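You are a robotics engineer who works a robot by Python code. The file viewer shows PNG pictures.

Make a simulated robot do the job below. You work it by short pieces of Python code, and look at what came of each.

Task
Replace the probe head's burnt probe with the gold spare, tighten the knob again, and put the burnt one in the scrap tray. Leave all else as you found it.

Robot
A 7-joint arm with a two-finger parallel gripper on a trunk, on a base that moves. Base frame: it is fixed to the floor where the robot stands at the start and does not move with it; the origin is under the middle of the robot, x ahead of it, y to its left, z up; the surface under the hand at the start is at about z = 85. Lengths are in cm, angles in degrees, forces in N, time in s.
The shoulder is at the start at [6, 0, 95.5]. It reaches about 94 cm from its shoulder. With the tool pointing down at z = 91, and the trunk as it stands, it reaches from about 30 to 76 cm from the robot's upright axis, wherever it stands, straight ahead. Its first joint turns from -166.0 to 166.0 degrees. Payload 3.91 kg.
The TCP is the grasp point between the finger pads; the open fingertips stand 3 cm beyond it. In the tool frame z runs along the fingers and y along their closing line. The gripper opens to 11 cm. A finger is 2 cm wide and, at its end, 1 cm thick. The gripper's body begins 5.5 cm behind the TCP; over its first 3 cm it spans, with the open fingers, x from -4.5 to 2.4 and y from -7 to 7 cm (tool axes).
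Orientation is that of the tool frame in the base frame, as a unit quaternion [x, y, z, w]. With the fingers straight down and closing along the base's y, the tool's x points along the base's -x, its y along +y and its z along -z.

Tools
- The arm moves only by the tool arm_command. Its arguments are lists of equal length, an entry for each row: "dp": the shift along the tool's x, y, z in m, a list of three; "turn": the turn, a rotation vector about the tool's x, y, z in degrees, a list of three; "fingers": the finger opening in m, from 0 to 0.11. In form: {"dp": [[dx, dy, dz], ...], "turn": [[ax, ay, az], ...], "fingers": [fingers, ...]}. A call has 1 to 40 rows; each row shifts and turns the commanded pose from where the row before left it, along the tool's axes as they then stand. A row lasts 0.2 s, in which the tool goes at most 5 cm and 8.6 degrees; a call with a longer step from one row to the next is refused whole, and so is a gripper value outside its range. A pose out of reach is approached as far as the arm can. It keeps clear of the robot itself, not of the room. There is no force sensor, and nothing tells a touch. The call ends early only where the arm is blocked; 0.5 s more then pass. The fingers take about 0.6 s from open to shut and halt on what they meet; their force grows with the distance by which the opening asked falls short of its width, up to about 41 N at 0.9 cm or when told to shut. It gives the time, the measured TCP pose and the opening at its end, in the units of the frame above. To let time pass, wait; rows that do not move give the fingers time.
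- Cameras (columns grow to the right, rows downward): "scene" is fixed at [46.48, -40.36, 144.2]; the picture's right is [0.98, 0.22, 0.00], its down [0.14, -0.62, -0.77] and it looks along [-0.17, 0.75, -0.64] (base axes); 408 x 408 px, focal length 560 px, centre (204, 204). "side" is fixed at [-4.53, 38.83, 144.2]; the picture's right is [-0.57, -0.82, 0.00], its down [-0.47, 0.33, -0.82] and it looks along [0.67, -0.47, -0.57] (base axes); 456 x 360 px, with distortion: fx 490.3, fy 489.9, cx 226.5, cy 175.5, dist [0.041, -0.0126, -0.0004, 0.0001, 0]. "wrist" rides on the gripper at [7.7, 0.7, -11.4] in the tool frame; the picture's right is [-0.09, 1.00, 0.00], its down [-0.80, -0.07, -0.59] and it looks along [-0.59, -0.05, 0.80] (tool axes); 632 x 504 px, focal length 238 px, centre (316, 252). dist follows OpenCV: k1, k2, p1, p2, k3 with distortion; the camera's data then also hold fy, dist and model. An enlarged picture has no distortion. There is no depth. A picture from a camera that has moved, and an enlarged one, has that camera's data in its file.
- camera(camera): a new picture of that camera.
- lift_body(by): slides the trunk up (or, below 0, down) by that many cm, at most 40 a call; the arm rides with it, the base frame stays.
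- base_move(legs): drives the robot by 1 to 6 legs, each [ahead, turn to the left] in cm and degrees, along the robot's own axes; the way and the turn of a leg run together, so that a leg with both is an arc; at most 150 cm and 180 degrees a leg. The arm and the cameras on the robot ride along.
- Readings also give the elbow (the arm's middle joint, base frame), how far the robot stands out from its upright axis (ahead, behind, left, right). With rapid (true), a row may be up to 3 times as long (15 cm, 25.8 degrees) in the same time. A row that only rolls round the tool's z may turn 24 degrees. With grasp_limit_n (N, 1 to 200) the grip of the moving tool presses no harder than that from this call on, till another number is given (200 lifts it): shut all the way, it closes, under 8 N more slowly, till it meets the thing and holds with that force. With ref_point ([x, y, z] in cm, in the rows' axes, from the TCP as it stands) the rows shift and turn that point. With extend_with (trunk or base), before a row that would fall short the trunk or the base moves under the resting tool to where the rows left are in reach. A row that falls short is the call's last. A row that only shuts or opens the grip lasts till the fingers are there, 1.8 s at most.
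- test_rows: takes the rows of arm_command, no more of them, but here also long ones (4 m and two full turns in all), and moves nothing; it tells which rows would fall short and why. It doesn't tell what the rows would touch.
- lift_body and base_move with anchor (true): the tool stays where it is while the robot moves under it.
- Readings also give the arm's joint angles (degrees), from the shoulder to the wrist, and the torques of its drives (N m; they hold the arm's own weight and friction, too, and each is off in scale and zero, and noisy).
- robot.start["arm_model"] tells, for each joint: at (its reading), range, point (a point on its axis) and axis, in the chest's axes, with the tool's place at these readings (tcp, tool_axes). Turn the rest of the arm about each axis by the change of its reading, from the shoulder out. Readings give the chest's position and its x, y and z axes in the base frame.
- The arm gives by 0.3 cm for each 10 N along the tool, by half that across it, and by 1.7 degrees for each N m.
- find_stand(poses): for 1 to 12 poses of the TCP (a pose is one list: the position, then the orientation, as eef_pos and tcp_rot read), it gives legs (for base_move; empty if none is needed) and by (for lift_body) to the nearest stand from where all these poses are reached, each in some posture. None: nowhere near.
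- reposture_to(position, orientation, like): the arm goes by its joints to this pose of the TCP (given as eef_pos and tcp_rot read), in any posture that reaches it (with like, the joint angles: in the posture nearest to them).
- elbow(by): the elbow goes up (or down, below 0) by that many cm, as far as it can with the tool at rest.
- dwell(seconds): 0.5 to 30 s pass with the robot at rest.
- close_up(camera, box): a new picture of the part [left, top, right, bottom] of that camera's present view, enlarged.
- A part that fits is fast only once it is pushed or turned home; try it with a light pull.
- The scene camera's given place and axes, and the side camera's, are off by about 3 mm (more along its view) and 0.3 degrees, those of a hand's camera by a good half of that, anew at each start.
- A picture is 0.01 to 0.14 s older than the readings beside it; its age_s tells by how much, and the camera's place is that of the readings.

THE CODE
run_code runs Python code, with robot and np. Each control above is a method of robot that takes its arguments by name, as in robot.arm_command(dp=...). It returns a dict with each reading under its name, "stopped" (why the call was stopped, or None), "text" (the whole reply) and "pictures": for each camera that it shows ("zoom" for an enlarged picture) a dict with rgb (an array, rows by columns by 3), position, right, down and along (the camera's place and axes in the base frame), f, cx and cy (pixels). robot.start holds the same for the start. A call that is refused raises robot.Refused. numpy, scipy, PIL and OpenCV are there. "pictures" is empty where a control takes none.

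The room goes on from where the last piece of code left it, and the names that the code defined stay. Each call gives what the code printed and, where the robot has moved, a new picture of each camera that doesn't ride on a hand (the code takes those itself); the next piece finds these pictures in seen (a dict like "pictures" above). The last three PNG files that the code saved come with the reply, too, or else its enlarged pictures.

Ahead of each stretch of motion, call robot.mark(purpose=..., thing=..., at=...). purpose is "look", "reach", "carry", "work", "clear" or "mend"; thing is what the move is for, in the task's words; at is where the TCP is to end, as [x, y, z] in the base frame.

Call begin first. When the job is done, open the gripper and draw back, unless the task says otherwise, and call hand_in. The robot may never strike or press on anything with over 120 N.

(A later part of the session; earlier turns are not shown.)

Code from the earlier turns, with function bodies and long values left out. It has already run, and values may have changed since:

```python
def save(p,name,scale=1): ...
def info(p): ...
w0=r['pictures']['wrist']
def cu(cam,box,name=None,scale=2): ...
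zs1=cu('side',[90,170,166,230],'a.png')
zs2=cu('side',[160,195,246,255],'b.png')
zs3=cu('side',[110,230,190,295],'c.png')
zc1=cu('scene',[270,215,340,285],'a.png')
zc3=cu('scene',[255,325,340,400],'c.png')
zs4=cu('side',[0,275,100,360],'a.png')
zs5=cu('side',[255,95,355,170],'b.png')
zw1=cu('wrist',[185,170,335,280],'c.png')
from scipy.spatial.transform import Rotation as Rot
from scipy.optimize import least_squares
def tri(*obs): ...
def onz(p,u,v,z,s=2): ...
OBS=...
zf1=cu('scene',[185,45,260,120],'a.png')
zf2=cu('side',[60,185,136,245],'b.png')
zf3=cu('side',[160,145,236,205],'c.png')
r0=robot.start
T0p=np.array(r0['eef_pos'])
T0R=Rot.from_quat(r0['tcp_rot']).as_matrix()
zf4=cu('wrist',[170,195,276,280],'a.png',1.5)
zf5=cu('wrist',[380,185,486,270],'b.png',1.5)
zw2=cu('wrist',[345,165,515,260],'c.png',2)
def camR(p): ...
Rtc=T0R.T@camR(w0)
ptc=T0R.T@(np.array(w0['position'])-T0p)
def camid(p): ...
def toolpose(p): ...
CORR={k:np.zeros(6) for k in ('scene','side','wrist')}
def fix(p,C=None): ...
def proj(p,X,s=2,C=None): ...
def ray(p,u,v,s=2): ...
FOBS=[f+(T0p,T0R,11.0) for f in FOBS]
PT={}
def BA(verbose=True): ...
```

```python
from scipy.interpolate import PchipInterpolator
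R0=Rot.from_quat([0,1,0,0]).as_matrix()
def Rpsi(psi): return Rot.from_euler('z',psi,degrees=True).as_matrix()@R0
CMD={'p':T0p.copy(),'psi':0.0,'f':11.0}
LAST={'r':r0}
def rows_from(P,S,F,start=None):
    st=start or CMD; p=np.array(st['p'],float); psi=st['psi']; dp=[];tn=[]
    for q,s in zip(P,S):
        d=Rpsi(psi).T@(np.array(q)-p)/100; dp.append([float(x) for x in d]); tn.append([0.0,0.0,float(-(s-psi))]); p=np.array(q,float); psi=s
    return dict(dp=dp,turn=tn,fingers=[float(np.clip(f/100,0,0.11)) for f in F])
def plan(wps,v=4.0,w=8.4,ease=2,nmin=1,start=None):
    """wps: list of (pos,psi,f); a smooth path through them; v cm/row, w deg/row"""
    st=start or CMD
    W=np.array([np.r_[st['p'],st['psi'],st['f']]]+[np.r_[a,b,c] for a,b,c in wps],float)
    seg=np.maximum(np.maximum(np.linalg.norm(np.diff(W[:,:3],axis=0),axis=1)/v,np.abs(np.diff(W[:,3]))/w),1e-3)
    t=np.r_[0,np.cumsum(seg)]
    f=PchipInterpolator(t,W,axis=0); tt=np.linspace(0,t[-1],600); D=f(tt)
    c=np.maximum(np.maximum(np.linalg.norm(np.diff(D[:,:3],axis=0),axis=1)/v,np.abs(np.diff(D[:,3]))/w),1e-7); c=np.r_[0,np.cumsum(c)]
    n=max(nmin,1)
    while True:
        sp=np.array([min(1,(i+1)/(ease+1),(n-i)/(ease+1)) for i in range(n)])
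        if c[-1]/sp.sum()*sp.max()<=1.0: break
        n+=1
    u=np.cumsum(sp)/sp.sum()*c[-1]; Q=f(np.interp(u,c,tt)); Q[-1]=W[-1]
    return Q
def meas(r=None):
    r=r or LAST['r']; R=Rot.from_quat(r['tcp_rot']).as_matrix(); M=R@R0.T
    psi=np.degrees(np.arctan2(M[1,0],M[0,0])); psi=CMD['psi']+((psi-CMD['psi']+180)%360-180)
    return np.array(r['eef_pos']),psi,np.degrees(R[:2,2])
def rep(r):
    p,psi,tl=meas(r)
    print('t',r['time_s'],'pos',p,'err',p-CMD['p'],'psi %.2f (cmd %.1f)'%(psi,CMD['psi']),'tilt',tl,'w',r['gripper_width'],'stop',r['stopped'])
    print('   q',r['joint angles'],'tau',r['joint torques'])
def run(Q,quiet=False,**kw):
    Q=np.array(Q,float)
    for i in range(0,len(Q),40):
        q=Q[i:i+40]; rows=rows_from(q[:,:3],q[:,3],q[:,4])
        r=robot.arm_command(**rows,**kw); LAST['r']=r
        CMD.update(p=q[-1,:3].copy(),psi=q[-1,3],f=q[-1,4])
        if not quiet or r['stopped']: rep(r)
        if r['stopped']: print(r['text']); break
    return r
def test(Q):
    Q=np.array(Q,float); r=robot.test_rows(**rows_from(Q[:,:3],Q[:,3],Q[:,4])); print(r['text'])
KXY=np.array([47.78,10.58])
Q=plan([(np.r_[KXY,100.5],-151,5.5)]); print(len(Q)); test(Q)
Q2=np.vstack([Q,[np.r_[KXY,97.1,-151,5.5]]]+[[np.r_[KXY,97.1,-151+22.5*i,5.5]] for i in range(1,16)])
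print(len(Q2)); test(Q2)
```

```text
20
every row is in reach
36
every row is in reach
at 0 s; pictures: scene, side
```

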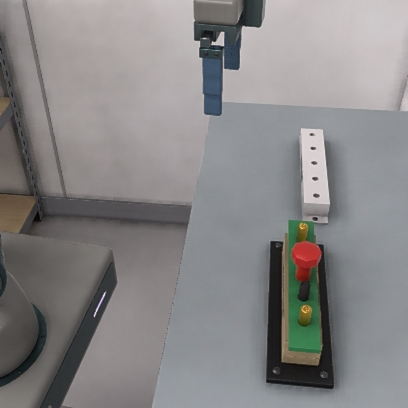

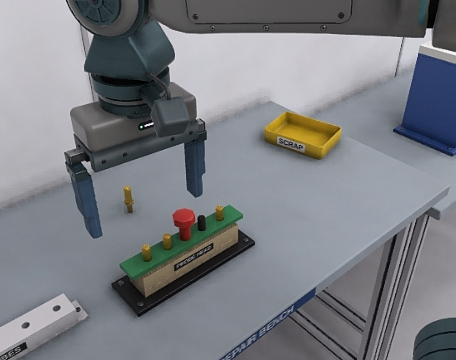

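```python
robot.mark(purpose='reach',thing='knob',at=[47.78,10.58,97.1])
r=run(Q)
w1=robot.camera(camera='wrist')['pictures']['wrist']; save(w1,'a.png',1.5)
print(toolpose(w1), r['tcp_rot'])
uv=proj(w1,PT['K'],1); print(uv)
zw3=cu('wrist',[uv[0]-80,uv[1]-80,uv[0]+80,uv[1]+48],'b.png',2)
for n in ('K','P1','P2','P3','P4','A','B','C','D'): print(n,proj(zw3,PT[n]),proj(w1,PT[n],1.5))
```

```text
t 4.4 pos [ 47.96  10.44 100.38] err [ 0.18 -0.14 -0.12] psi -151.29 (cmd -151.0) tilt [-0.25  0.05] w 5.5 stop None
   q [-21.7, 9.6, -8.7, 105.6, 1.7, 65.1, 163.7] tau [-0.26, -12.47, -0.66, -8.09, -0.11, 0.11, 0.1]
(array([ 48.11,  10.47, 100.3 ]), array([[ 0.88,  0.48, -0.  ],
       [ 0.48, -0.88, -0.  ],
       [-0.  , -0.  , -1.  ]])) [0.969, 0.248, -0.002, -0.001]
[314.57 214.33]
K [631.76 630.09] [471.86 321.49]
P1 [-70.28 324.23] [338.16 263.24]
P2 [303.81 448.18] [409.4  286.85]
P3 [935.9  617.38] [529.78 319.07]
P4 [1253.87  710.81] [590.34 336.87]
A [-364.02  302.2 ] [282.22 259.05]
B [-367.43  -43.25] [281.57 193.26]
C [1397.61  804.99] [617.71 354.8 ]
D [1554.58  569.22] [647.61 309.9 ]
at 4 s; pictures: scene, side, a.png, b.png
```

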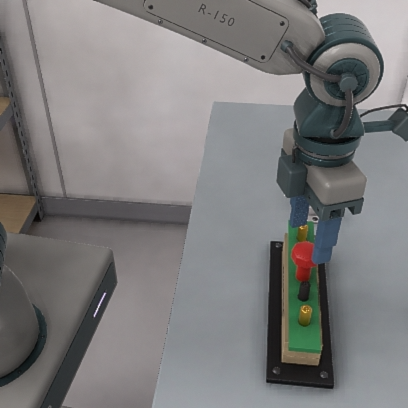

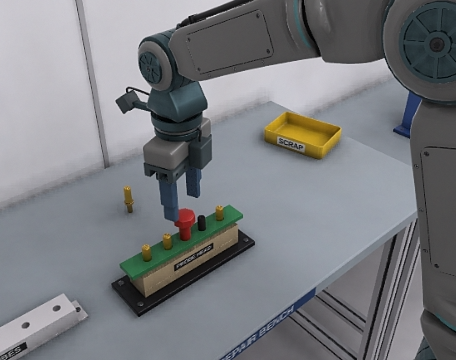

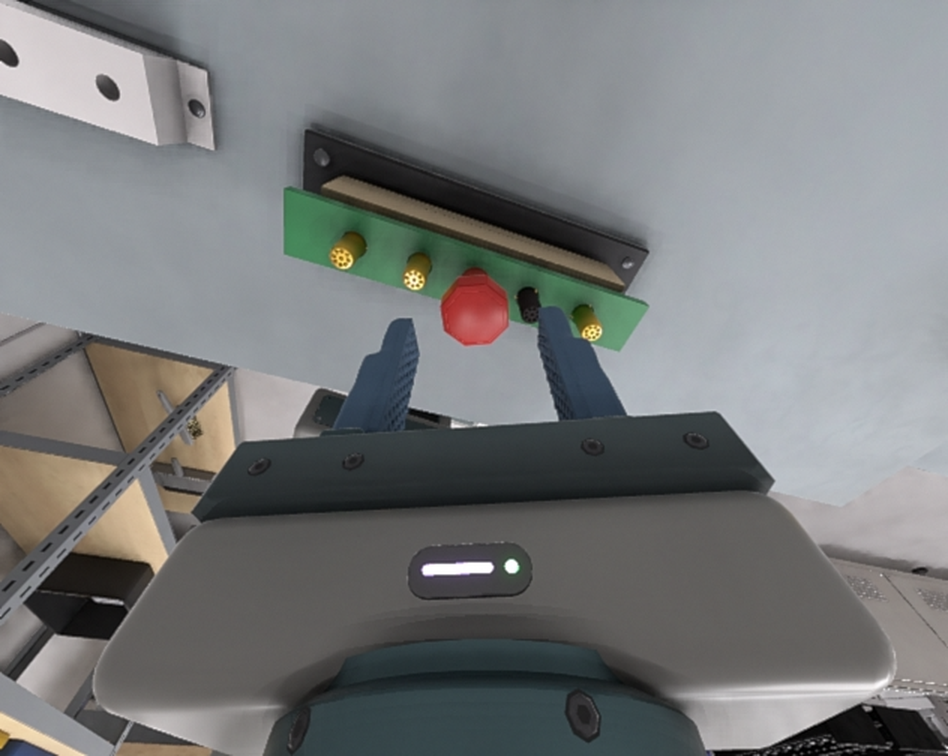

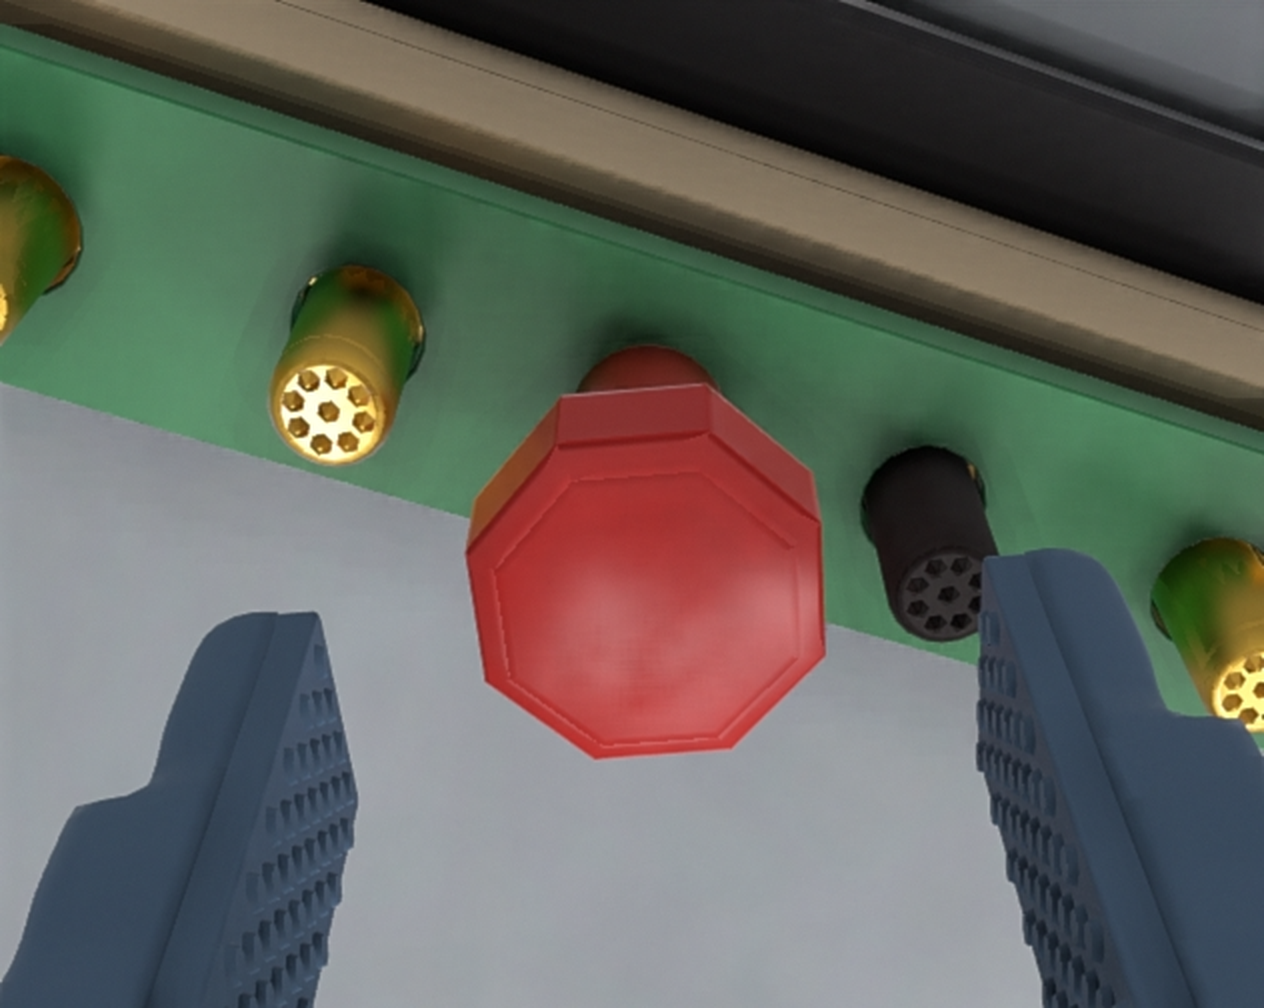

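```python
rr=robot.camera(camera='wrist'); print(rr['text']); print(info(rr['pictures']['wrist'])); print(info(w1)); print(r['text'])
zw4=cu('wrist',[175,75,305,195],'a.png',2)
zw5=cu('wrist',[335,150,445,240],'b.png',2)
zc4=cu('scene',[280,195,350,270],'c.png',2)
```

```text
taken
{'position': array([ 55.2 ,  13.62, 111.8 ]), 'right': array([ 0.4 , -0.92, -0.  ]), 'down': array([-0.73, -0.32,  0.6 ]), 'along': array([-0.55, -0.24, -0.8 ]), 'f': 237.6, 'cx': 316.0, 'cy': 252.0, 'age_s': 0.042, 'rgb': (504, 632, 3)}
{'position': array([ 55.2 ,  13.62, 111.8 ]), 'right': array([ 0.4 , -0.92, -0.  ]), 'down': array([-0.73, -0.32,  0.6 ]), 'along': array([-0.55, -0.24, -0.8 ]), 'f': 237.6, 'cx': 316.0, 'cy': 252.0, 'age_s': 0.042, 'rgb': (504, 632, 3)}
time_s: 4.4
eef_pos: [47.96, 10.44, 100.38]
tcp_rot: [0.969, 0.248, -0.002, -0.001]
gripper_width: 5.5
joint angles: [-21.7, 9.6, -8.7, 105.6, 1.7, 65.1, 163.7]
joint torques: [-0.26, -12.47, -0.66, -8.09, -0.11, 0.11, 0.1]
elbow: [15.64, 3.34, 132.55]
joints allow a turn about the tool's z of: [10.0, -340.0]
trunk travel left (down, up): [-40.0, 21.0]
robot x, y, heading: [-0.06, 0.01, 0.1]
stands out: [57.7, 25.0, 25.8, 25.8]
chest position: [-0.09, 0.04, 95.47]
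chest axes: [[1.0, 0.0, 0.0], [0.0, 1.0, -0.0001], [0.0, 0.0001, 1.0]]
at 4 s; pictures: a.png, b.png, c.png
```

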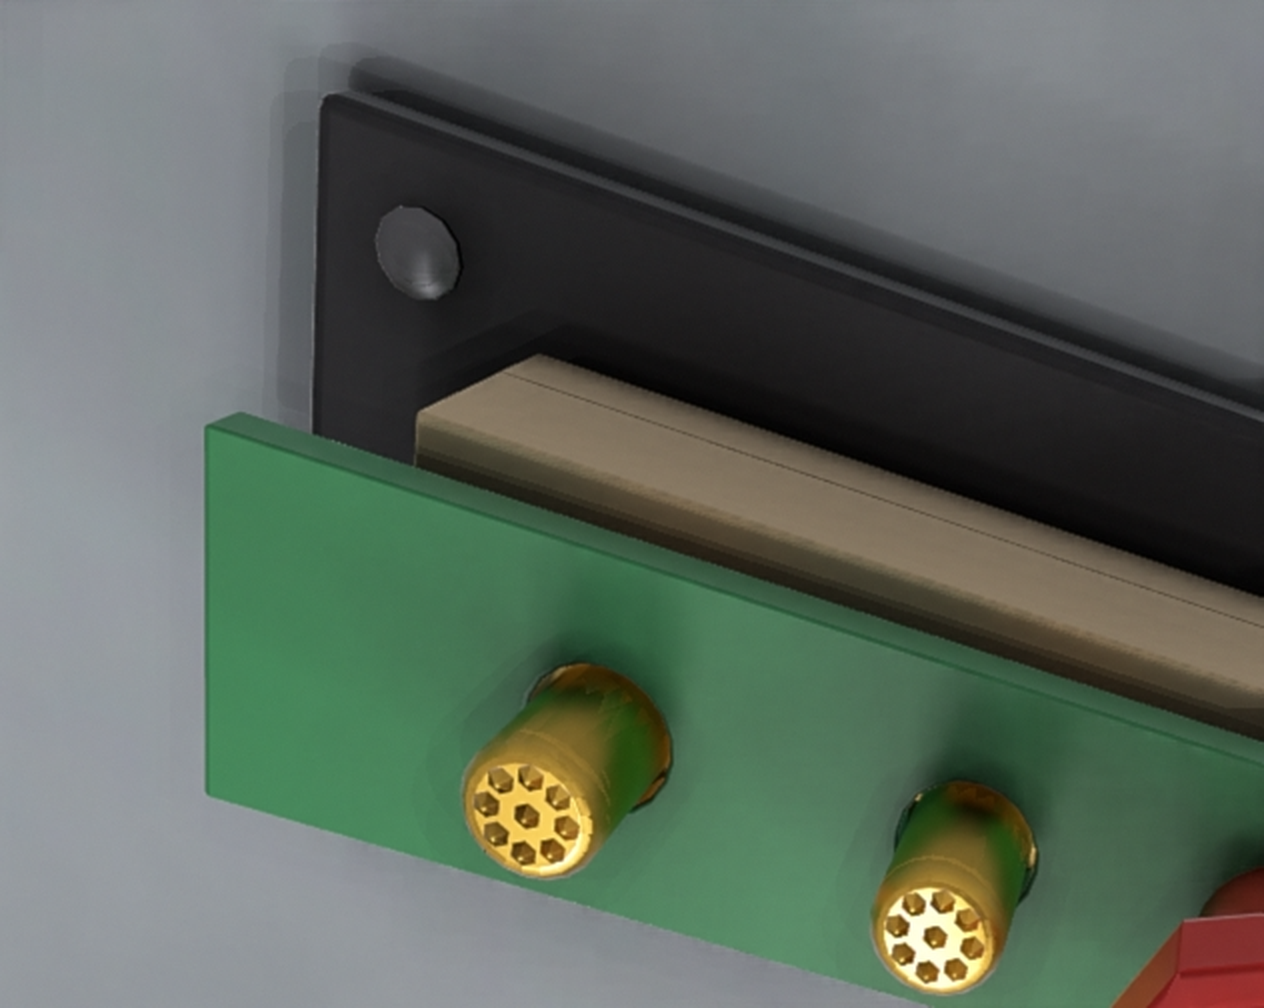

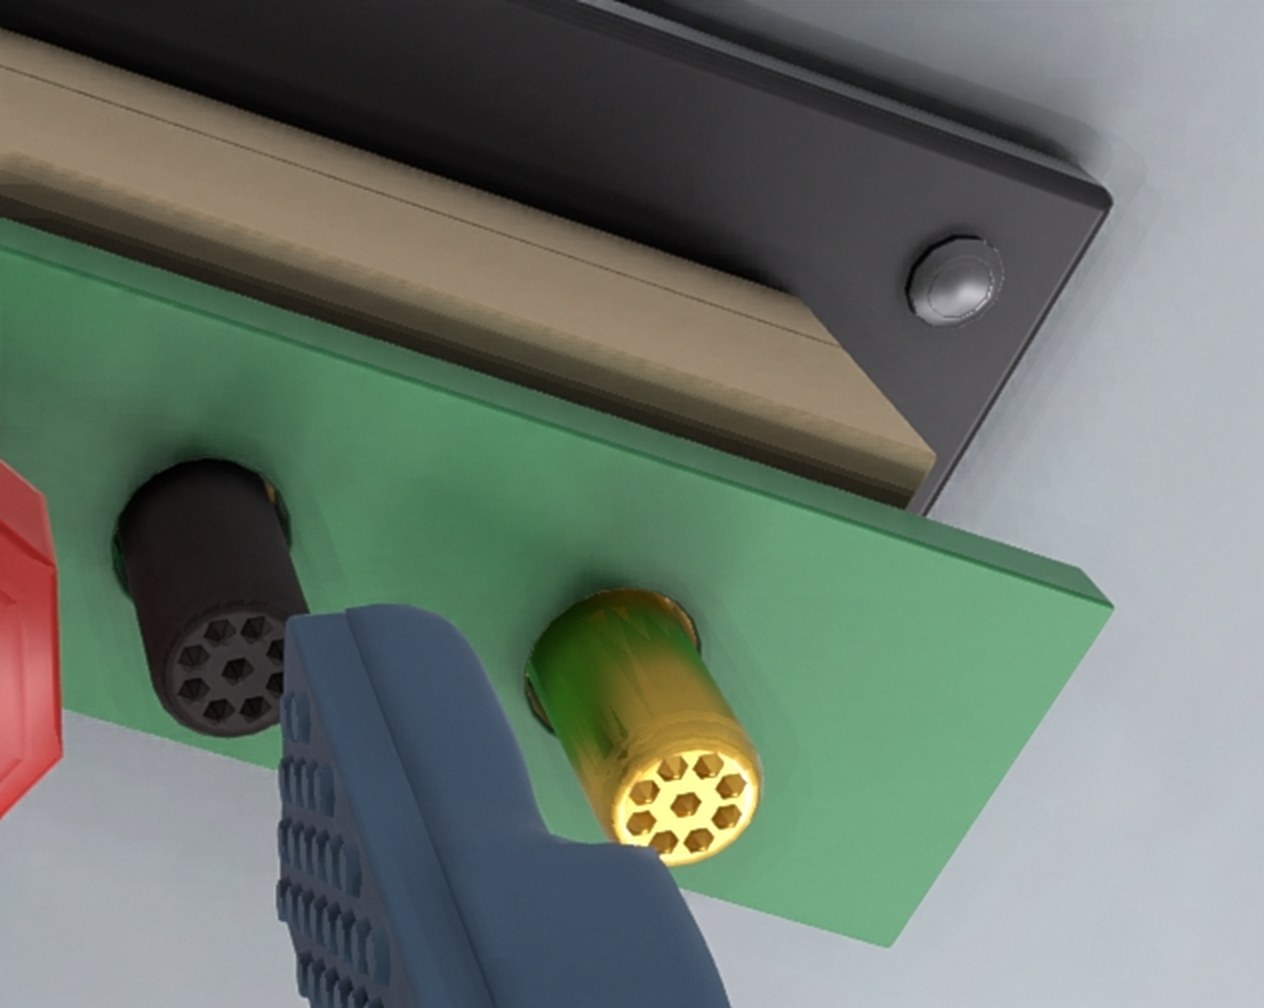

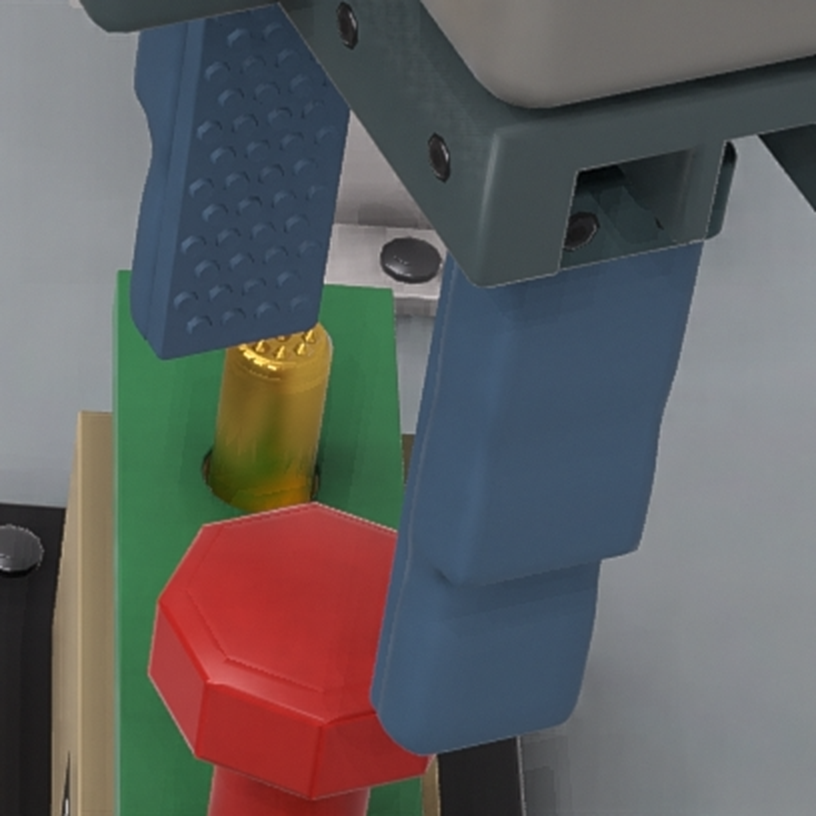

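```python
PTC=np.array([7.73,0.66,-11.45])
STOPS={}   # key -> dict(p,R, pc, corr)
def skey(p): return tuple(np.round(p['position'],2))
def addstop(r,w):
    Rw=camR(w)@Rtc.T; pw=np.array(w['position'])-Rw@PTC
    k=skey(w); STOPS[k]=dict(p=(pw+np.array(r['eef_pos']))/2,R=Rw,c=np.zeros(6),pr=np.array(r['eef_pos']),pw=pw,w=r['gripper_width'],cmd=dict(CMD)); return k
def stoppose(k,c=None):
    S=STOPS[k]; c=S['c'] if c is None else c
    return S['p']+c[:3], Rot.from_rotvec(np.radians(c[3:])).as_matrix()@S['R']
def fix(p,C=None,SC=None):
    C=C or CORR; cid=camid(p); c=C[cid]
    if cid=='wrist':
        k=skey(p); tp,tR=stoppose(k,None if SC is None else SC.get(k)); R=tR@Rtc; pos=tp+tR@PTC
    else: R=camR(p); pos=np.array(p['position'])
    return pos+R@c[:3], R@Rot.from_rotvec(np.radians(c[3:])).as_matrix()
def proj(p,X,s=2,C=None,SC=None):
    c,R=fix(p,C,SC); q=(np.array(X,float)-c)@R
    return np.stack([(p['cx']+p['f']*q[...,0]/q[...,2])*s,(p['cy']+p['f']*q[...,1]/q[...,2])*s],-1)
k0=addstop(r0,w0); k1=addstop(r,w1)
FOBS=[f[:6]+(k0,) for f in FOBS]
FOBS+=[(zw3,1,-1,318,612,2,k1),(zw3,-1,-1,359,806,2,k1),(zw3,1,1,985,558,2,k1),(zw3,-1,1,977,768,2,k1),(zw5,1,1,287,616,2,k1),
       (zc4,-1,-1,161,361,2,k1),(zc4,1,-1,318,326,2,k1)]
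OBS['P1'].append((zw4,526,816)); OBS['P2']+=[(zw4,935,937),(zw3,330,412)]; OBS['P3']+=[(zw5,237,670),(zw3,949,595)]; OBS['P4'].append((zw5,685,805))
OBS['A'].append((zw4,208,796)); OBS['B'].append((zw4,206,428)); OBS['C'].append((zw5,890,946)); OBS['D'].append((zw5,1113,607))
OBS['scr1']=[(zs3,135,583),(zw1,1148,515),(zw4,419,253)]; OBS['scr4']=[(zc3,663,526),(zw5,955,282)]
OBS.pop('K')
OBS['Kv0']=[(zc1,600,436),(zw3,709,432),(zs2,267,180)]; 
OBS['Kv1']=[(zc1,541,343),(zw3,557,446),(zs2,176,197)];
OBS['Kv4']=[(zc1,259,410),(zw3,596,758)]
OBS['Kv5']=[(zc1,309,498),(zw3,732,748)]
OBS['Kv6']=[(zc1,432,543),(zw3,825,655),(zs2,373,257)]
OBS['Kv2']=[(zc1,423,306),(zw3,467,553),(zs2,130,250)]
FG=np.array([0.98,0,3.0])
def BA(verbose=True):
    names=list(OBS); X0=np.array([PT[n] if n in PT else tri(*OBS[n])[0] for n in names]); ks=list(STOPS); ns=len(ks)
    def unpack(x):
        C={k:x[6*i:6*i+6] for i,k in enumerate(('scene','side','wrist'))}
        SC={k:x[21+6*i:27+6*i] for i,k in enumerate(ks)}
        return C,x[18:21],SC,x[21+6*ns:].reshape(-1,3)
    def res(x,lab=None):
        C,fg,SC,X=unpack(x); r=[]; cache={}
        def pj(p,P,s):
            key=skey(p)
            if key not in cache: cache[key]=fix(p,C,SC)
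            c,R=cache[key]; q=(P-c)@R
            return np.array([(p['cx']+p['f']*q[0]/q[2])*s,(p['cy']+p['f']*q[1]/q[2])*s]),q[2]
        for k,(sp,sr) in (('scene',(.3,.3)),('side',(.3,.3)),('wrist',(.17,.17))):
            r+=list(C[k][:3]/[sp,sp,sp*1.5])+list(C[k][3:]/sr)
        for k in ks: r+=list(SC[k][:3]/0.06)+list(SC[k][3:]/0.12)
        r+=list((fg-[0.98,0,3])/[.08,.05,.05])
        for n,P in zip(names,X):
            for o in OBS[n]:
                s=o[3] if len(o)>3 else 2
                uv,d=pj(o[0],P,s); ecm=(uv-o[1:3])/s/o[0]['f']*d
                r+=list(ecm/(0.012+0.0002*d))
                if lab is not None: lab.append((n,camid(o[0]),ecm))
        for p,sx,sy,u,v,s,k in FOBS:
            tp,tR=stoppose(k,SC[k]); P=tp+tR@np.array([sx*fg[0],sy*(STOPS[k]['w']/2+fg[1]),fg[2]])
            uv,d=pj(p,P,s); ecm=(uv-(u,v))/s/p['f']*d; r+=list(ecm/0.035)
            if lab is not None: lab.append(('f%d%d'%(sx,sy),camid(p),ecm))
        return np.array(r)
    x0=np.r_[CORR['scene'],CORR['side'],CORR['wrist'],FG,np.ravel([STOPS[k]['c'] for k in ks]),X0.ravel()]
    s=least_squares(res,x0,loss='soft_l1',f_scale=2)
    C,fg,SC,X=unpack(s.x); CORR.update(C); PT.update(dict(zip(names,X))); FG[:]=fg
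    for k in ks: STOPS[k]['c']=SC[k]
    lab=[];res(s.x,lab)
    print(C,fg,'cost',s.cost)
    for k in ks: print('stop',stoppose(k)[0],'read',STOPS[k]['pr'],'cam',STOPS[k]['pw'],'c',SC[k])
    if verbose:
        for n in names: print(n,PT[n])
    for l in lab:
        if np.linalg.norm(l[2])>0.06: print('  big',l)
BA()
print('knob',(PT['Kv0']+PT['Kv4']+PT['Kv1']+PT['Kv5']+PT['Kv2']+PT['Kv6'])/6,'plate',(PT['A']+PT['B']+PT['C']+PT['D'])/4)
```

```text
{'scene': array([ 0.3 , -0.2 , -0.23, -0.04, -0.41,  0.29]), 'side': array([-0.05, -0.17,  0.23, -0.04,  0.07, -0.09]), 'wrist': array([-0.08, -0.21, -0.12,  0.13,  0.05, -0.05])} [0.99 0.06 3.  ] cost 353.2905554703477
stop [ 34.84  22.   113.44] read [ 34.79  22.01 113.44] cam [ 34.84  21.97 113.52] c [ 0.03  0.01 -0.04  0.05 -0.06 -0.02]
stop [ 47.96  10.45 100.41] read [ 47.96  10.44 100.38] cam [ 48.05  10.48 100.38] c [-0.05 -0.02  0.03  0.07 -0.07  0.01]
P1 [47.06 17.69 93.43]
P2 [47.48 13.89 93.42]
P3 [48.23  7.13 93.45]
P4 [48.64  3.36 93.45]
A [44.88 21.23 91.07]
B [48.41 21.63 91.05]
C [47.29 -0.58 91.03]
D [50.81 -0.19 91.04]
Cb [47.3  -0.59 90.3 ]
Ab [44.92 21.23 90.27]
scr2 [43.87 20.94 86.03]
scr3 [46.22 -0.56 86.02]
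blkC [46.77  0.88 89.82]
blkCb [46.7   0.83 85.88]
blkA [44.64 19.7  89.86]
R1 [48.56 31.73 87.83]
Rscr [48.81 28.92 85.4 ]
Rc1 [46.71 29.56 87.95]
Rc2 [50.73 29.97 87.85]
Rf1 [46.96 28.05 85.23]
Rf2 [50.88 28.47 85.22]
scr1 [49.48 21.58 85.98]
scr4 [51.82  0.09 85.96]
Kv0 [49.66 10.66 95.77]
Kv1 [49.   11.87 95.84]
Kv4 [46.11 10.3  95.73]
Kv5 [46.76  9.1  95.73]
Kv6 [47.98  8.67 95.55]
Kv2 [47.88 12.29 96.15]
  big ('Kv0', 'side', array([-1.26,  0.14]))
  big ('Kv1', 'scene', array([ 0.06, -0.01]))
  big ('Kv1', 'side', array([-0.63,  0.6 ]))
  big ('Kv6', 'scene', array([-0.1 ,  0.15]))
  big ('Kv6', 'side', array([-0.25, -0.66]))
  big ('Kv2', 'scene', array([ 0.26, -0.29]))
  big ('Kv2', 'side', array([0.2 , 0.33]))
  big ('f-11', 'wrist', array([ 0.01, -0.07]))
knob [47.9  10.48 95.8 ] plate [47.85 10.52 91.05]
at 4 s; pictures: none, as the robot has not moved
```

```python
for n in OBS:
    if n.startswith('Kv'): OBS[n]=OBS[n][:2]
BA()
KC=(PT['Kv0']+PT['Kv4']+PT['Kv1']+PT['Kv5']+PT['Kv2']+PT['Kv6'])/6
print('knob',KC,'plate',(PT['A']+PT['B']+PT['C']+PT['D'])/4,'probes',(PT['P1']+PT['P2']+PT['P3']+PT['P4'])/4)
for n in ('Kv0','Kv1','Kv2','Kv4','Kv5','Kv6'):
    d=PT[n]-KC; print(n,np.hypot(*d[:2]),np.degrees(np.arctan2(d[1],d[0]))%45)
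```

```text
{'scene': array([ 0.17, -0.05, -0.28,  0.07, -0.31,  0.24]), 'side': array([ 0.  , -0.14,  0.12,  0.01,  0.06,  0.05]), 'wrist': array([-0.11, -0.23, -0.17,  0.03,  0.12, -0.  ])} [0.99 0.07 3.  ] cost 20.370300761366323
stop [ 34.83  21.99 113.45] read [ 34.79  22.01 113.44] cam [ 34.84  21.97 113.52] c [ 0.02 -0.   -0.03  0.04 -0.05 -0.07]
stop [ 47.97  10.47 100.4 ] read [ 47.96  10.44 100.38] cam [ 48.05  10.48 100.38] c [-0.03  0.01  0.02 -0.02 -0.05  0.06]
P1 [47.09 17.69 93.46]
P2 [47.5  13.89 93.44]
P3 [48.25  7.13 93.44]
P4 [48.65  3.33 93.45]
A [44.91 21.22 91.09]
B [48.44 21.62 91.09]
C [47.3  -0.62 91.04]
D [50.83 -0.23 91.04]
Cb [47.31 -0.63 90.3 ]
Ab [44.94 21.22 90.31]
scr2 [43.9  20.95 86.06]
scr3 [46.23 -0.59 86.03]
blkC [46.78  0.85 89.82]
blkCb [46.71  0.8  85.89]
blkA [44.67 19.69 89.89]
R1 [48.59 31.74 87.9 ]
Rscr [48.85 28.92 85.45]
Rc1 [46.74 29.56 88.01]
Rc2 [50.76 29.97 87.92]
Rf1 [46.99 28.06 85.28]
Rf2 [50.92 28.48 85.28]
scr1 [49.5  21.57 86.03]
scr4 [51.85  0.06 85.98]
Kv0 [49.66 10.7  95.69]
Kv1 [48.99 11.91 95.74]
Kv4 [46.11 10.31 95.71]
Kv5 [46.76  9.1  95.7 ]
Kv6 [48.07  8.73 95.7 ]
Kv2 [47.68 12.28 95.71]
  big ('f-11', 'wrist', array([ 0.01, -0.08]))
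knob [47.88 10.51 95.71] plate [47.87 10.5  91.07] probes [47.87 10.51 93.45]
Kv0 1.790340187426197 6.351198160712892
Kv1 1.7940442021034797 6.682314397369254
Kv2 1.7848409547772828 6.3523710369321975
Kv4 1.7787043306802623 6.456813268294894
Kv5 1.7920599268276691 6.44317616001743
Kv6 1.788259239551359 6.104844145552946
at 4 s; pictures: none, as the robot has not moved
```

```python
KCMD=np.array([47.71,10.61])
Q=plan([(np.r_[KCMD,97.1],-151,5.0)],v=1.6,ease=1)
Q=np.vstack([Q,[np.r_[KCMD,97.1,-151,0]]])
r=run(Q)
def look(r=None):
    w=robot.camera(camera='wrist')['pictures']['wrist']; k=addstop(r or LAST['r'],w); print('stop',STOPS[k]['pr'],STOPS[k]['pw']); return w,k
w2,k2=look()
zw6=cu('wrist',[236,170,396,298],'a.png',1.5)
zc5=cu('scene',[272,230,342,300],'b.png',2)
zs6=cu('side',[148,195,224,255],'c.png',2)
```

```text
t 6.3 pos [47.9  10.62 97.07] err [ 0.19  0.01 -0.03] psi -151.29 (cmd -151.0) tilt [-0.22 -0.06] w 3.41 stop None
   q [-21.8, 11.4, -8.6, 109.1, 1.9, 59.8, 163.6] tau [-0.93, -12.6, 0.31, -7.49, 0.22, 0.28, 0.03]
stop [47.9  10.62 97.07] [47.85 10.49 97.1 ]
at 6 s; pictures: scene, side, a.png, b.png, c.png
```

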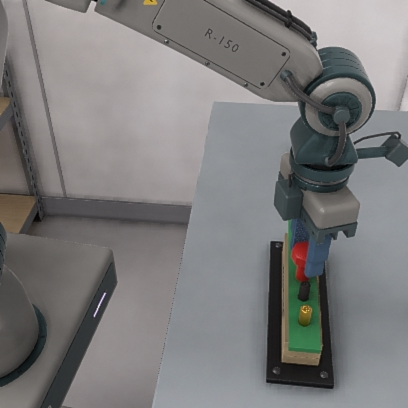

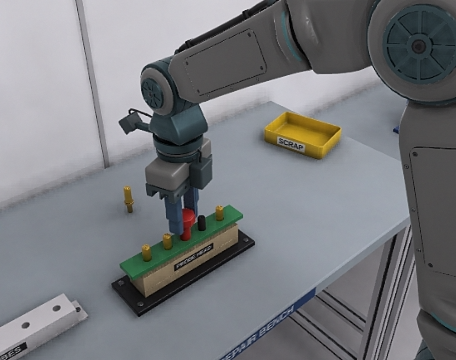

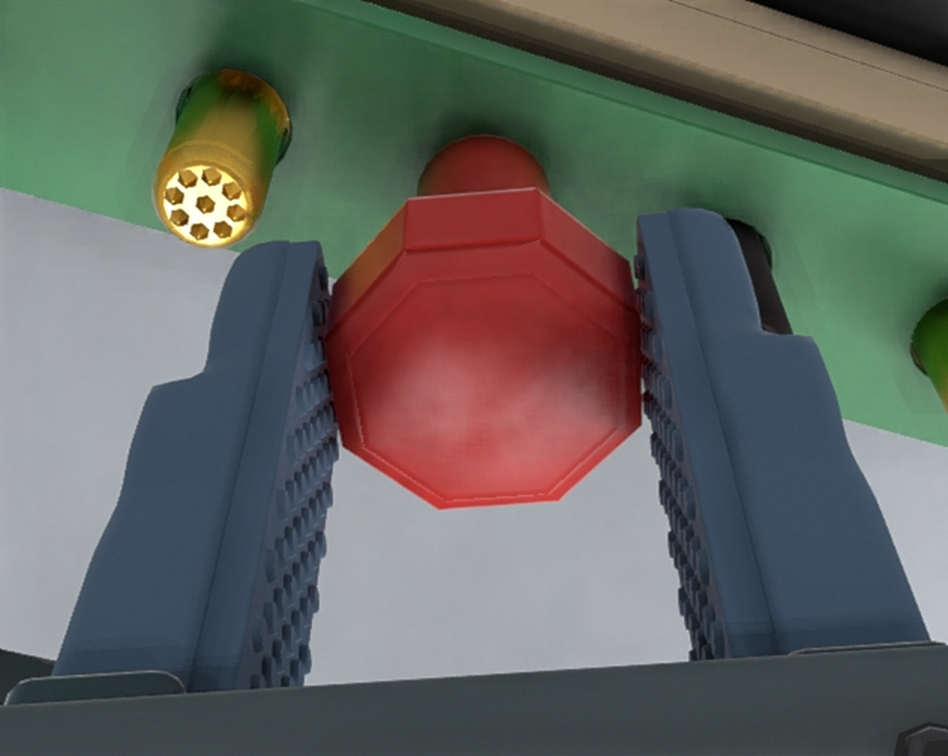

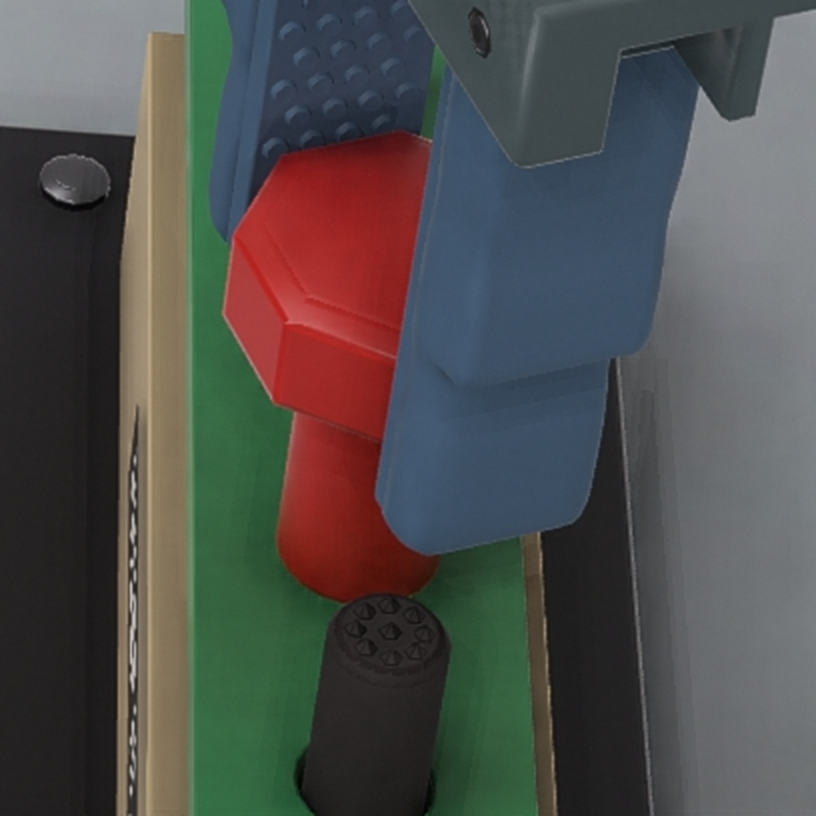

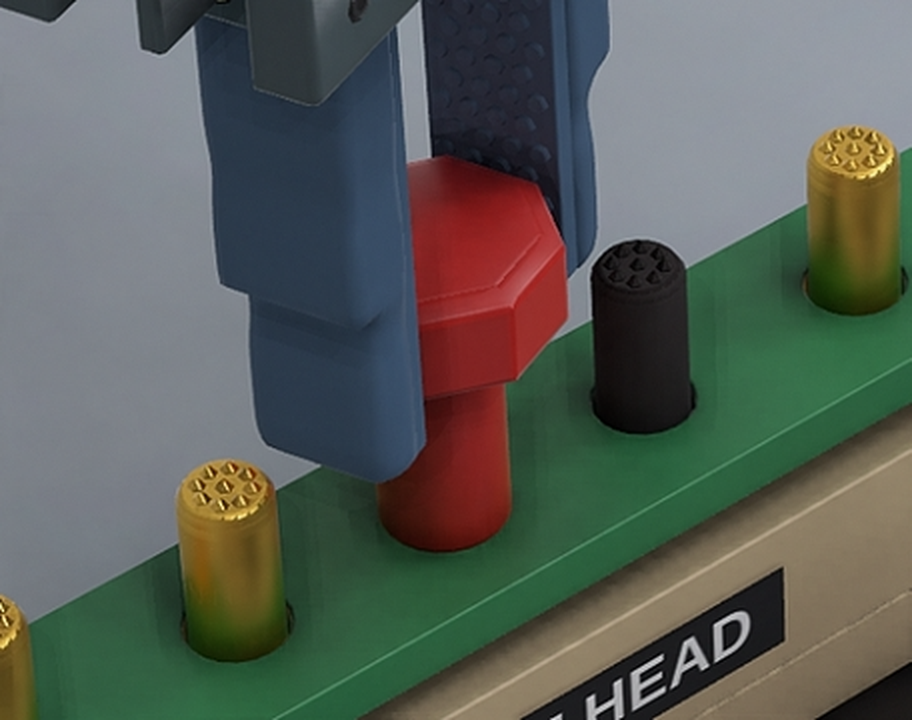

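```python
def roll(psi1,z1,step=18,f=0,xy=None):
    psi0=CMD['psi']; z0=CMD['p'][2]; xy=CMD['p'][:2] if xy is None else xy
    n=1
    while True:
        sp=np.array([min(1,(i+1)/2,(n-i)/2) for i in range(n)])
        if abs(psi1-psi0)/sp.sum()*sp.max()<=step: break
        n+=1
    u=np.cumsum(sp)/sp.sum()
    return np.array([np.r_[xy,z0+(z1-z0)*a,psi0+(psi1-psi0)*a,f] for a in u])
robot.mark(purpose='work',thing='knob',at=[47.87,10.51,97.2])
try:
    r=run(roll(-16,97.2,step=15))
except robot.Refused as e:
    print('refused',e)
    r=run(roll(-16,97.1,step=15))
w3,k3=look()
zw7=cu('wrist',[236,170,396,298],'a.png',1.5)
zc6=cu('scene',[272,230,342,300],'b.png',2)
zs7=cu('side',[148,195,224,255],'c.png',2)
```

```text
t 8.7 pos [47.76 10.48 97.16] err [ 0.05 -0.13 -0.04] psi -15.87 (cmd -16.0) tilt [ 0.23 -0.03] w 3.42 stop None
   q [-8.6, 11.0, 6.4, 109.5, -1.7, 59.4, 31.7] tau [0.31, -12.59, 0.39, -6.62, -0.05, 0.72, 0.08]
stop [47.76 10.48 97.16] [47.87 10.58 96.99]
at 9 s; pictures: scene, side, a.png, b.png, c.png
```

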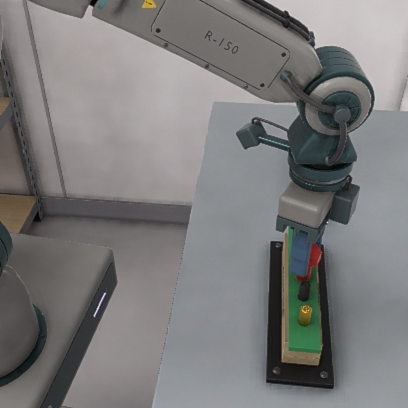

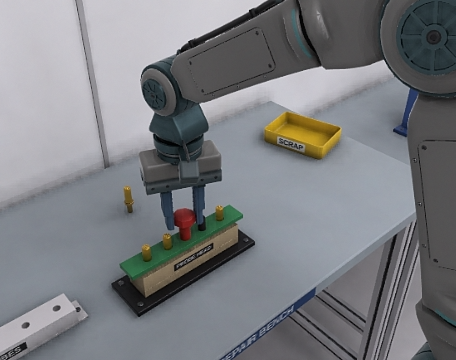

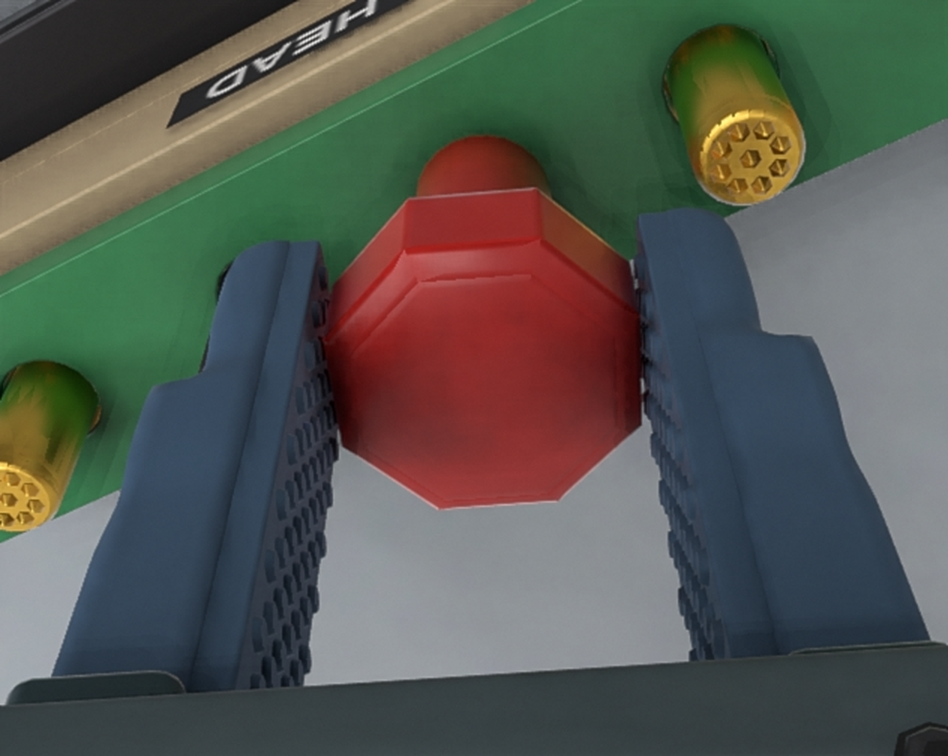

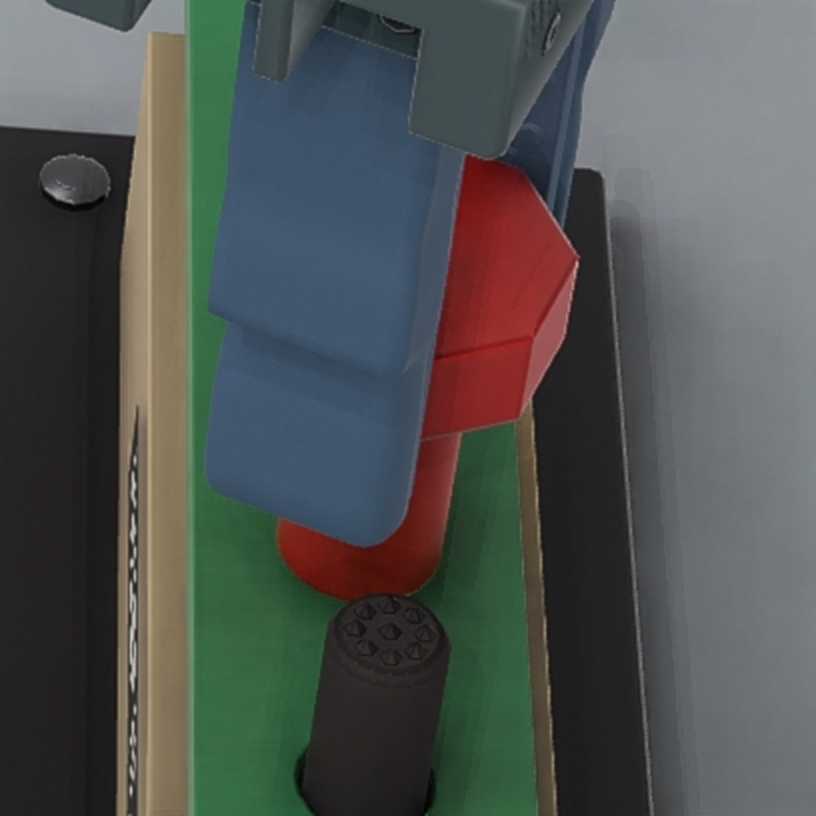

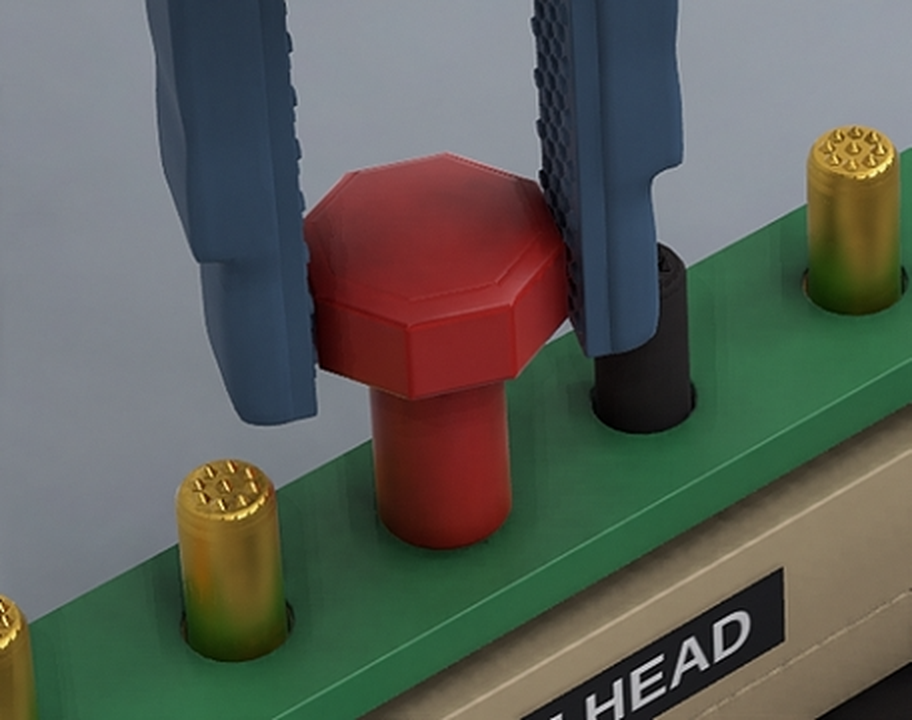

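```python
import cv2
from scipy.ndimage import map_coordinates, gaussian_filter
def redness(z):
    a=np.asarray(z['rgb']).astype(float); return (a[...,0]-a[...,1])/(a.sum(2)+30)
def edge_v(z,u0,u1,v0,v1):
    m=redness(z)[v0:v1,u0:u1].mean(1); g=np.abs(np.diff(m)); i=g.argmax(); a=max(i-2,0); w=g[a:i+3]
    return v0+(np.arange(a,a+len(w))*w).sum()/w.sum()+.5
e0=edge_v(zs6,217,229,262,290); e1=edge_v(zs7,217,229,262,290)
pxcm=(proj(zs6,[47.87,10.51,91.1],1)-proj(zs6,[47.87,10.51,92.1],1))[1]
print(e0,e1,pxcm,'rise',(e0-e1)/pxcm,'pitch',(e0-e1)/pxcm*360/135)
```

```text
275.5218484177605 274.3407034678238 28.11169122003855 rise 0.042016146972145375 pitch 0.11204305859238767
at 9 s; pictures: none, as the robot has not moved
```

```python
r=run(roll(179,97.35,step=22))
w4,k4=look()
zw8=cu('wrist',[236,170,396,298],'a.png',1.5)
zc7=cu('scene',[272,230,342,300],'b.png',2)
zs8=cu('side',[148,195,224,255],'c.png',2)
e2=edge_v(zs8,217,229,255,290); print('rise',(e0-e2)/pxcm)
print(r['text'])
```

```text
t 11.0 pos [47.94 10.58 97.1 ] err [ 0.23 -0.03 -0.25] psi 179.43 (cmd 179.0) tilt [0.   0.11] w 3.43 stop None
   q [11.6, 12.3, 29.4, 109.3, -6.9, 60.0, -158.7] tau [-0.06, -12.74, 0.97, -6.08, -0.04, 1.49, -0.01]
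stop [47.94 10.58 97.1 ] [47.84 10.38 97.13]
rise 0.11194437286715807
time_s: 11.0
eef_pos: [47.94, 10.58, 97.1]
tcp_rot: [1.0, -0.005, 0.0, -0.001]
gripper_width: 3.43
joint angles: [11.6, 12.3, 29.4, 109.3, -6.9, 60.0, -158.7]
joint torques: [-0.06, -12.74, 0.97, -6.08, -0.04, 1.49, -0.01]
elbow: [17.49, -0.16, 131.95]
joints allow a turn about the tool's z of: [340.0, -70.0]
trunk travel left (down, up): [-40.0, 21.0]
robot x, y, heading: [-0.06, 0.01, 0.1]
stands out: [58.2, 25.0, 25.8, 25.8]
chest position: [0.05, 0.03, 95.57]
chest axes: [[1.0, 0.0001, -0.0008], [-0.0001, 1.0, -0.0002], [0.0008, 0.0002, 1.0]]
at 11 s; pictures: scene, side, a.png, b.png, c.png
```

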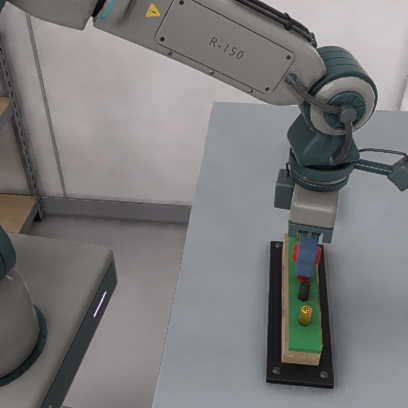

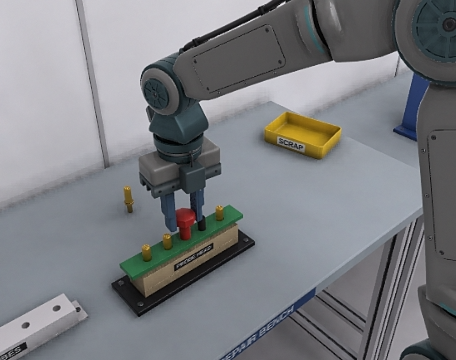

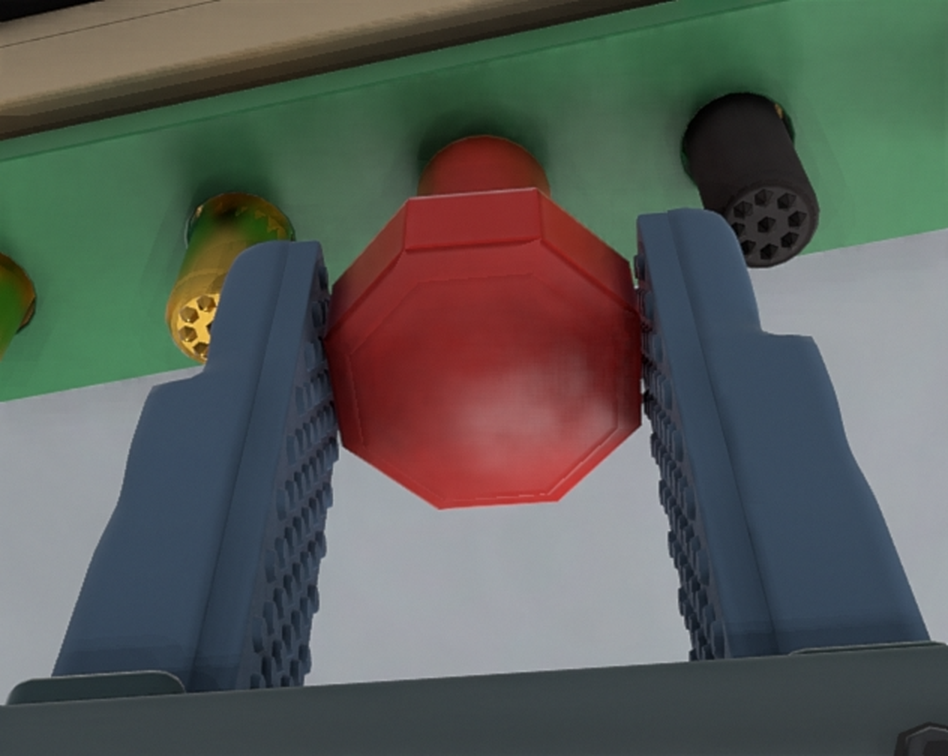

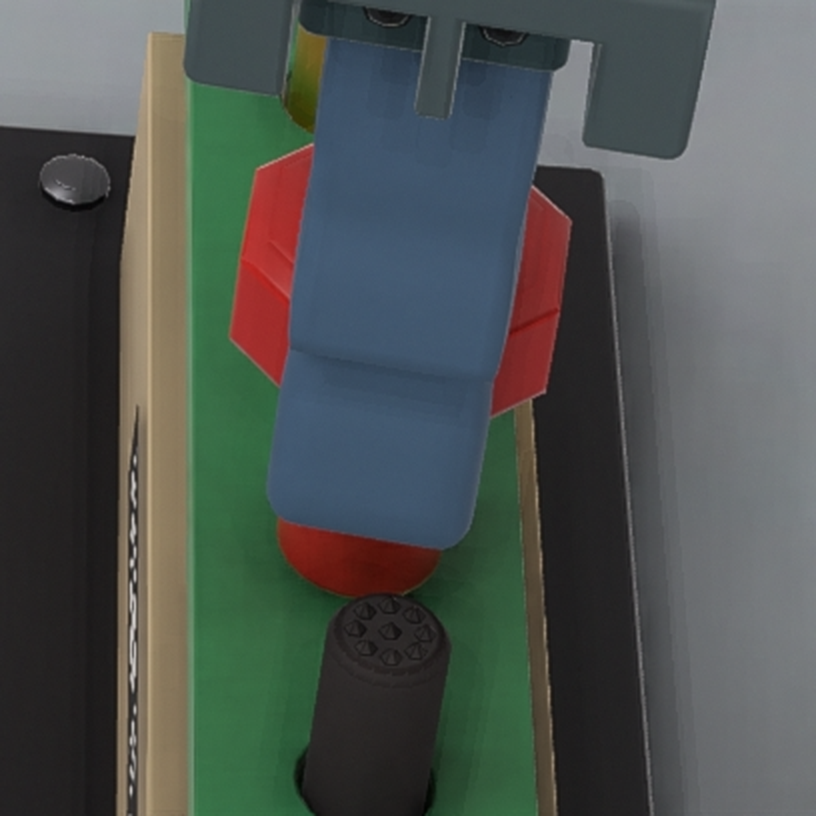

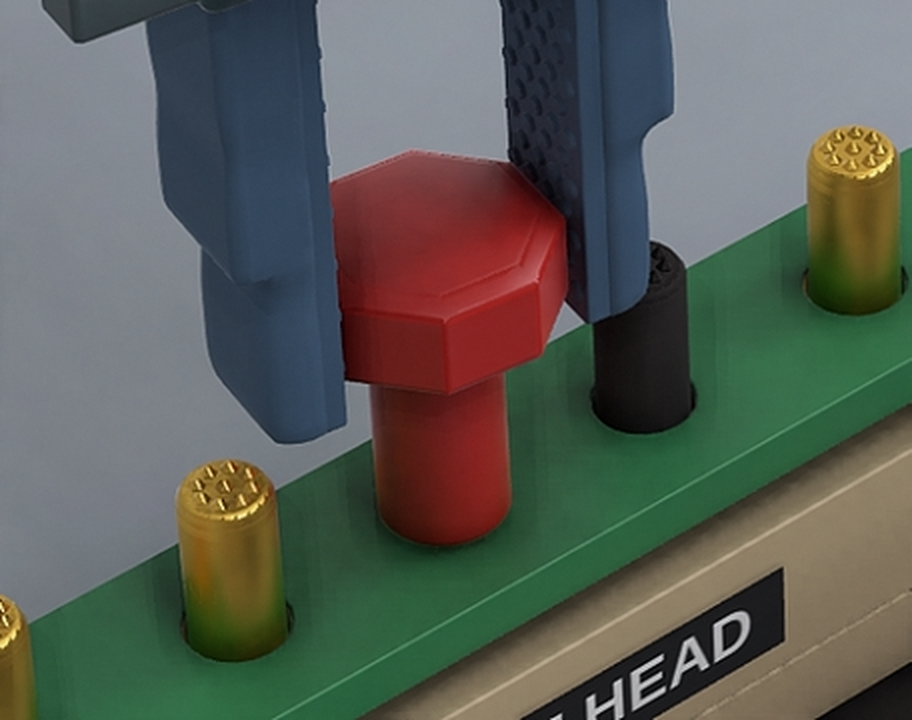

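```python
def stroke(psi_back,psi_end,zgrip,zend,open_w=4.8,step=23.5):
    st=dict(CMD)
    Q=[np.r_[CMD['p'][:2],CMD['p'][2],CMD['psi'],open_w]]
    Q+=list(roll(psi_back,zgrip,step=step,f=open_w))
    Q+=[np.r_[CMD['p'][:2],zgrip,psi_back,0]]
    CMD.update(p=np.r_[CMD['p'][:2],zgrip],psi=psi_back)
    Q+=list(roll(psi_end,zend,step=step))
    CMD.update(st); return np.array(Q)
Q=stroke(-136,179,97.2,97.47); print(len(Q))
r=run(Q)
w5,k5=look()
zw9=cu('wrist',[236,170,396,298],'a.png',1.5)
zs9=cu('side',[148,195,224,255],'c.png',2)
e3=edge_v(zs9,217,229,250,290); print('rise',(e0-e3)/pxcm)
```

```text
32
t 18.7 pos [47.78 10.55 97.3 ] err [ 0.07 -0.06 -0.17] psi 179.20 (cmd 179.0) tilt [ 0.23 -0.  ] w 3.43 stop None
   q [10.4, 12.0, 28.0, 109.3, -6.4, 60.1, -158.9] tau [0.15, -13.88, 1.36, -8.08, 0.03, 0.76, 0.03]
stop [47.78 10.55 97.3 ] [47.69 10.47 97.38]
rise 0.22794584624148495
at 19 s; pictures: scene, side, a.png, c.png
```

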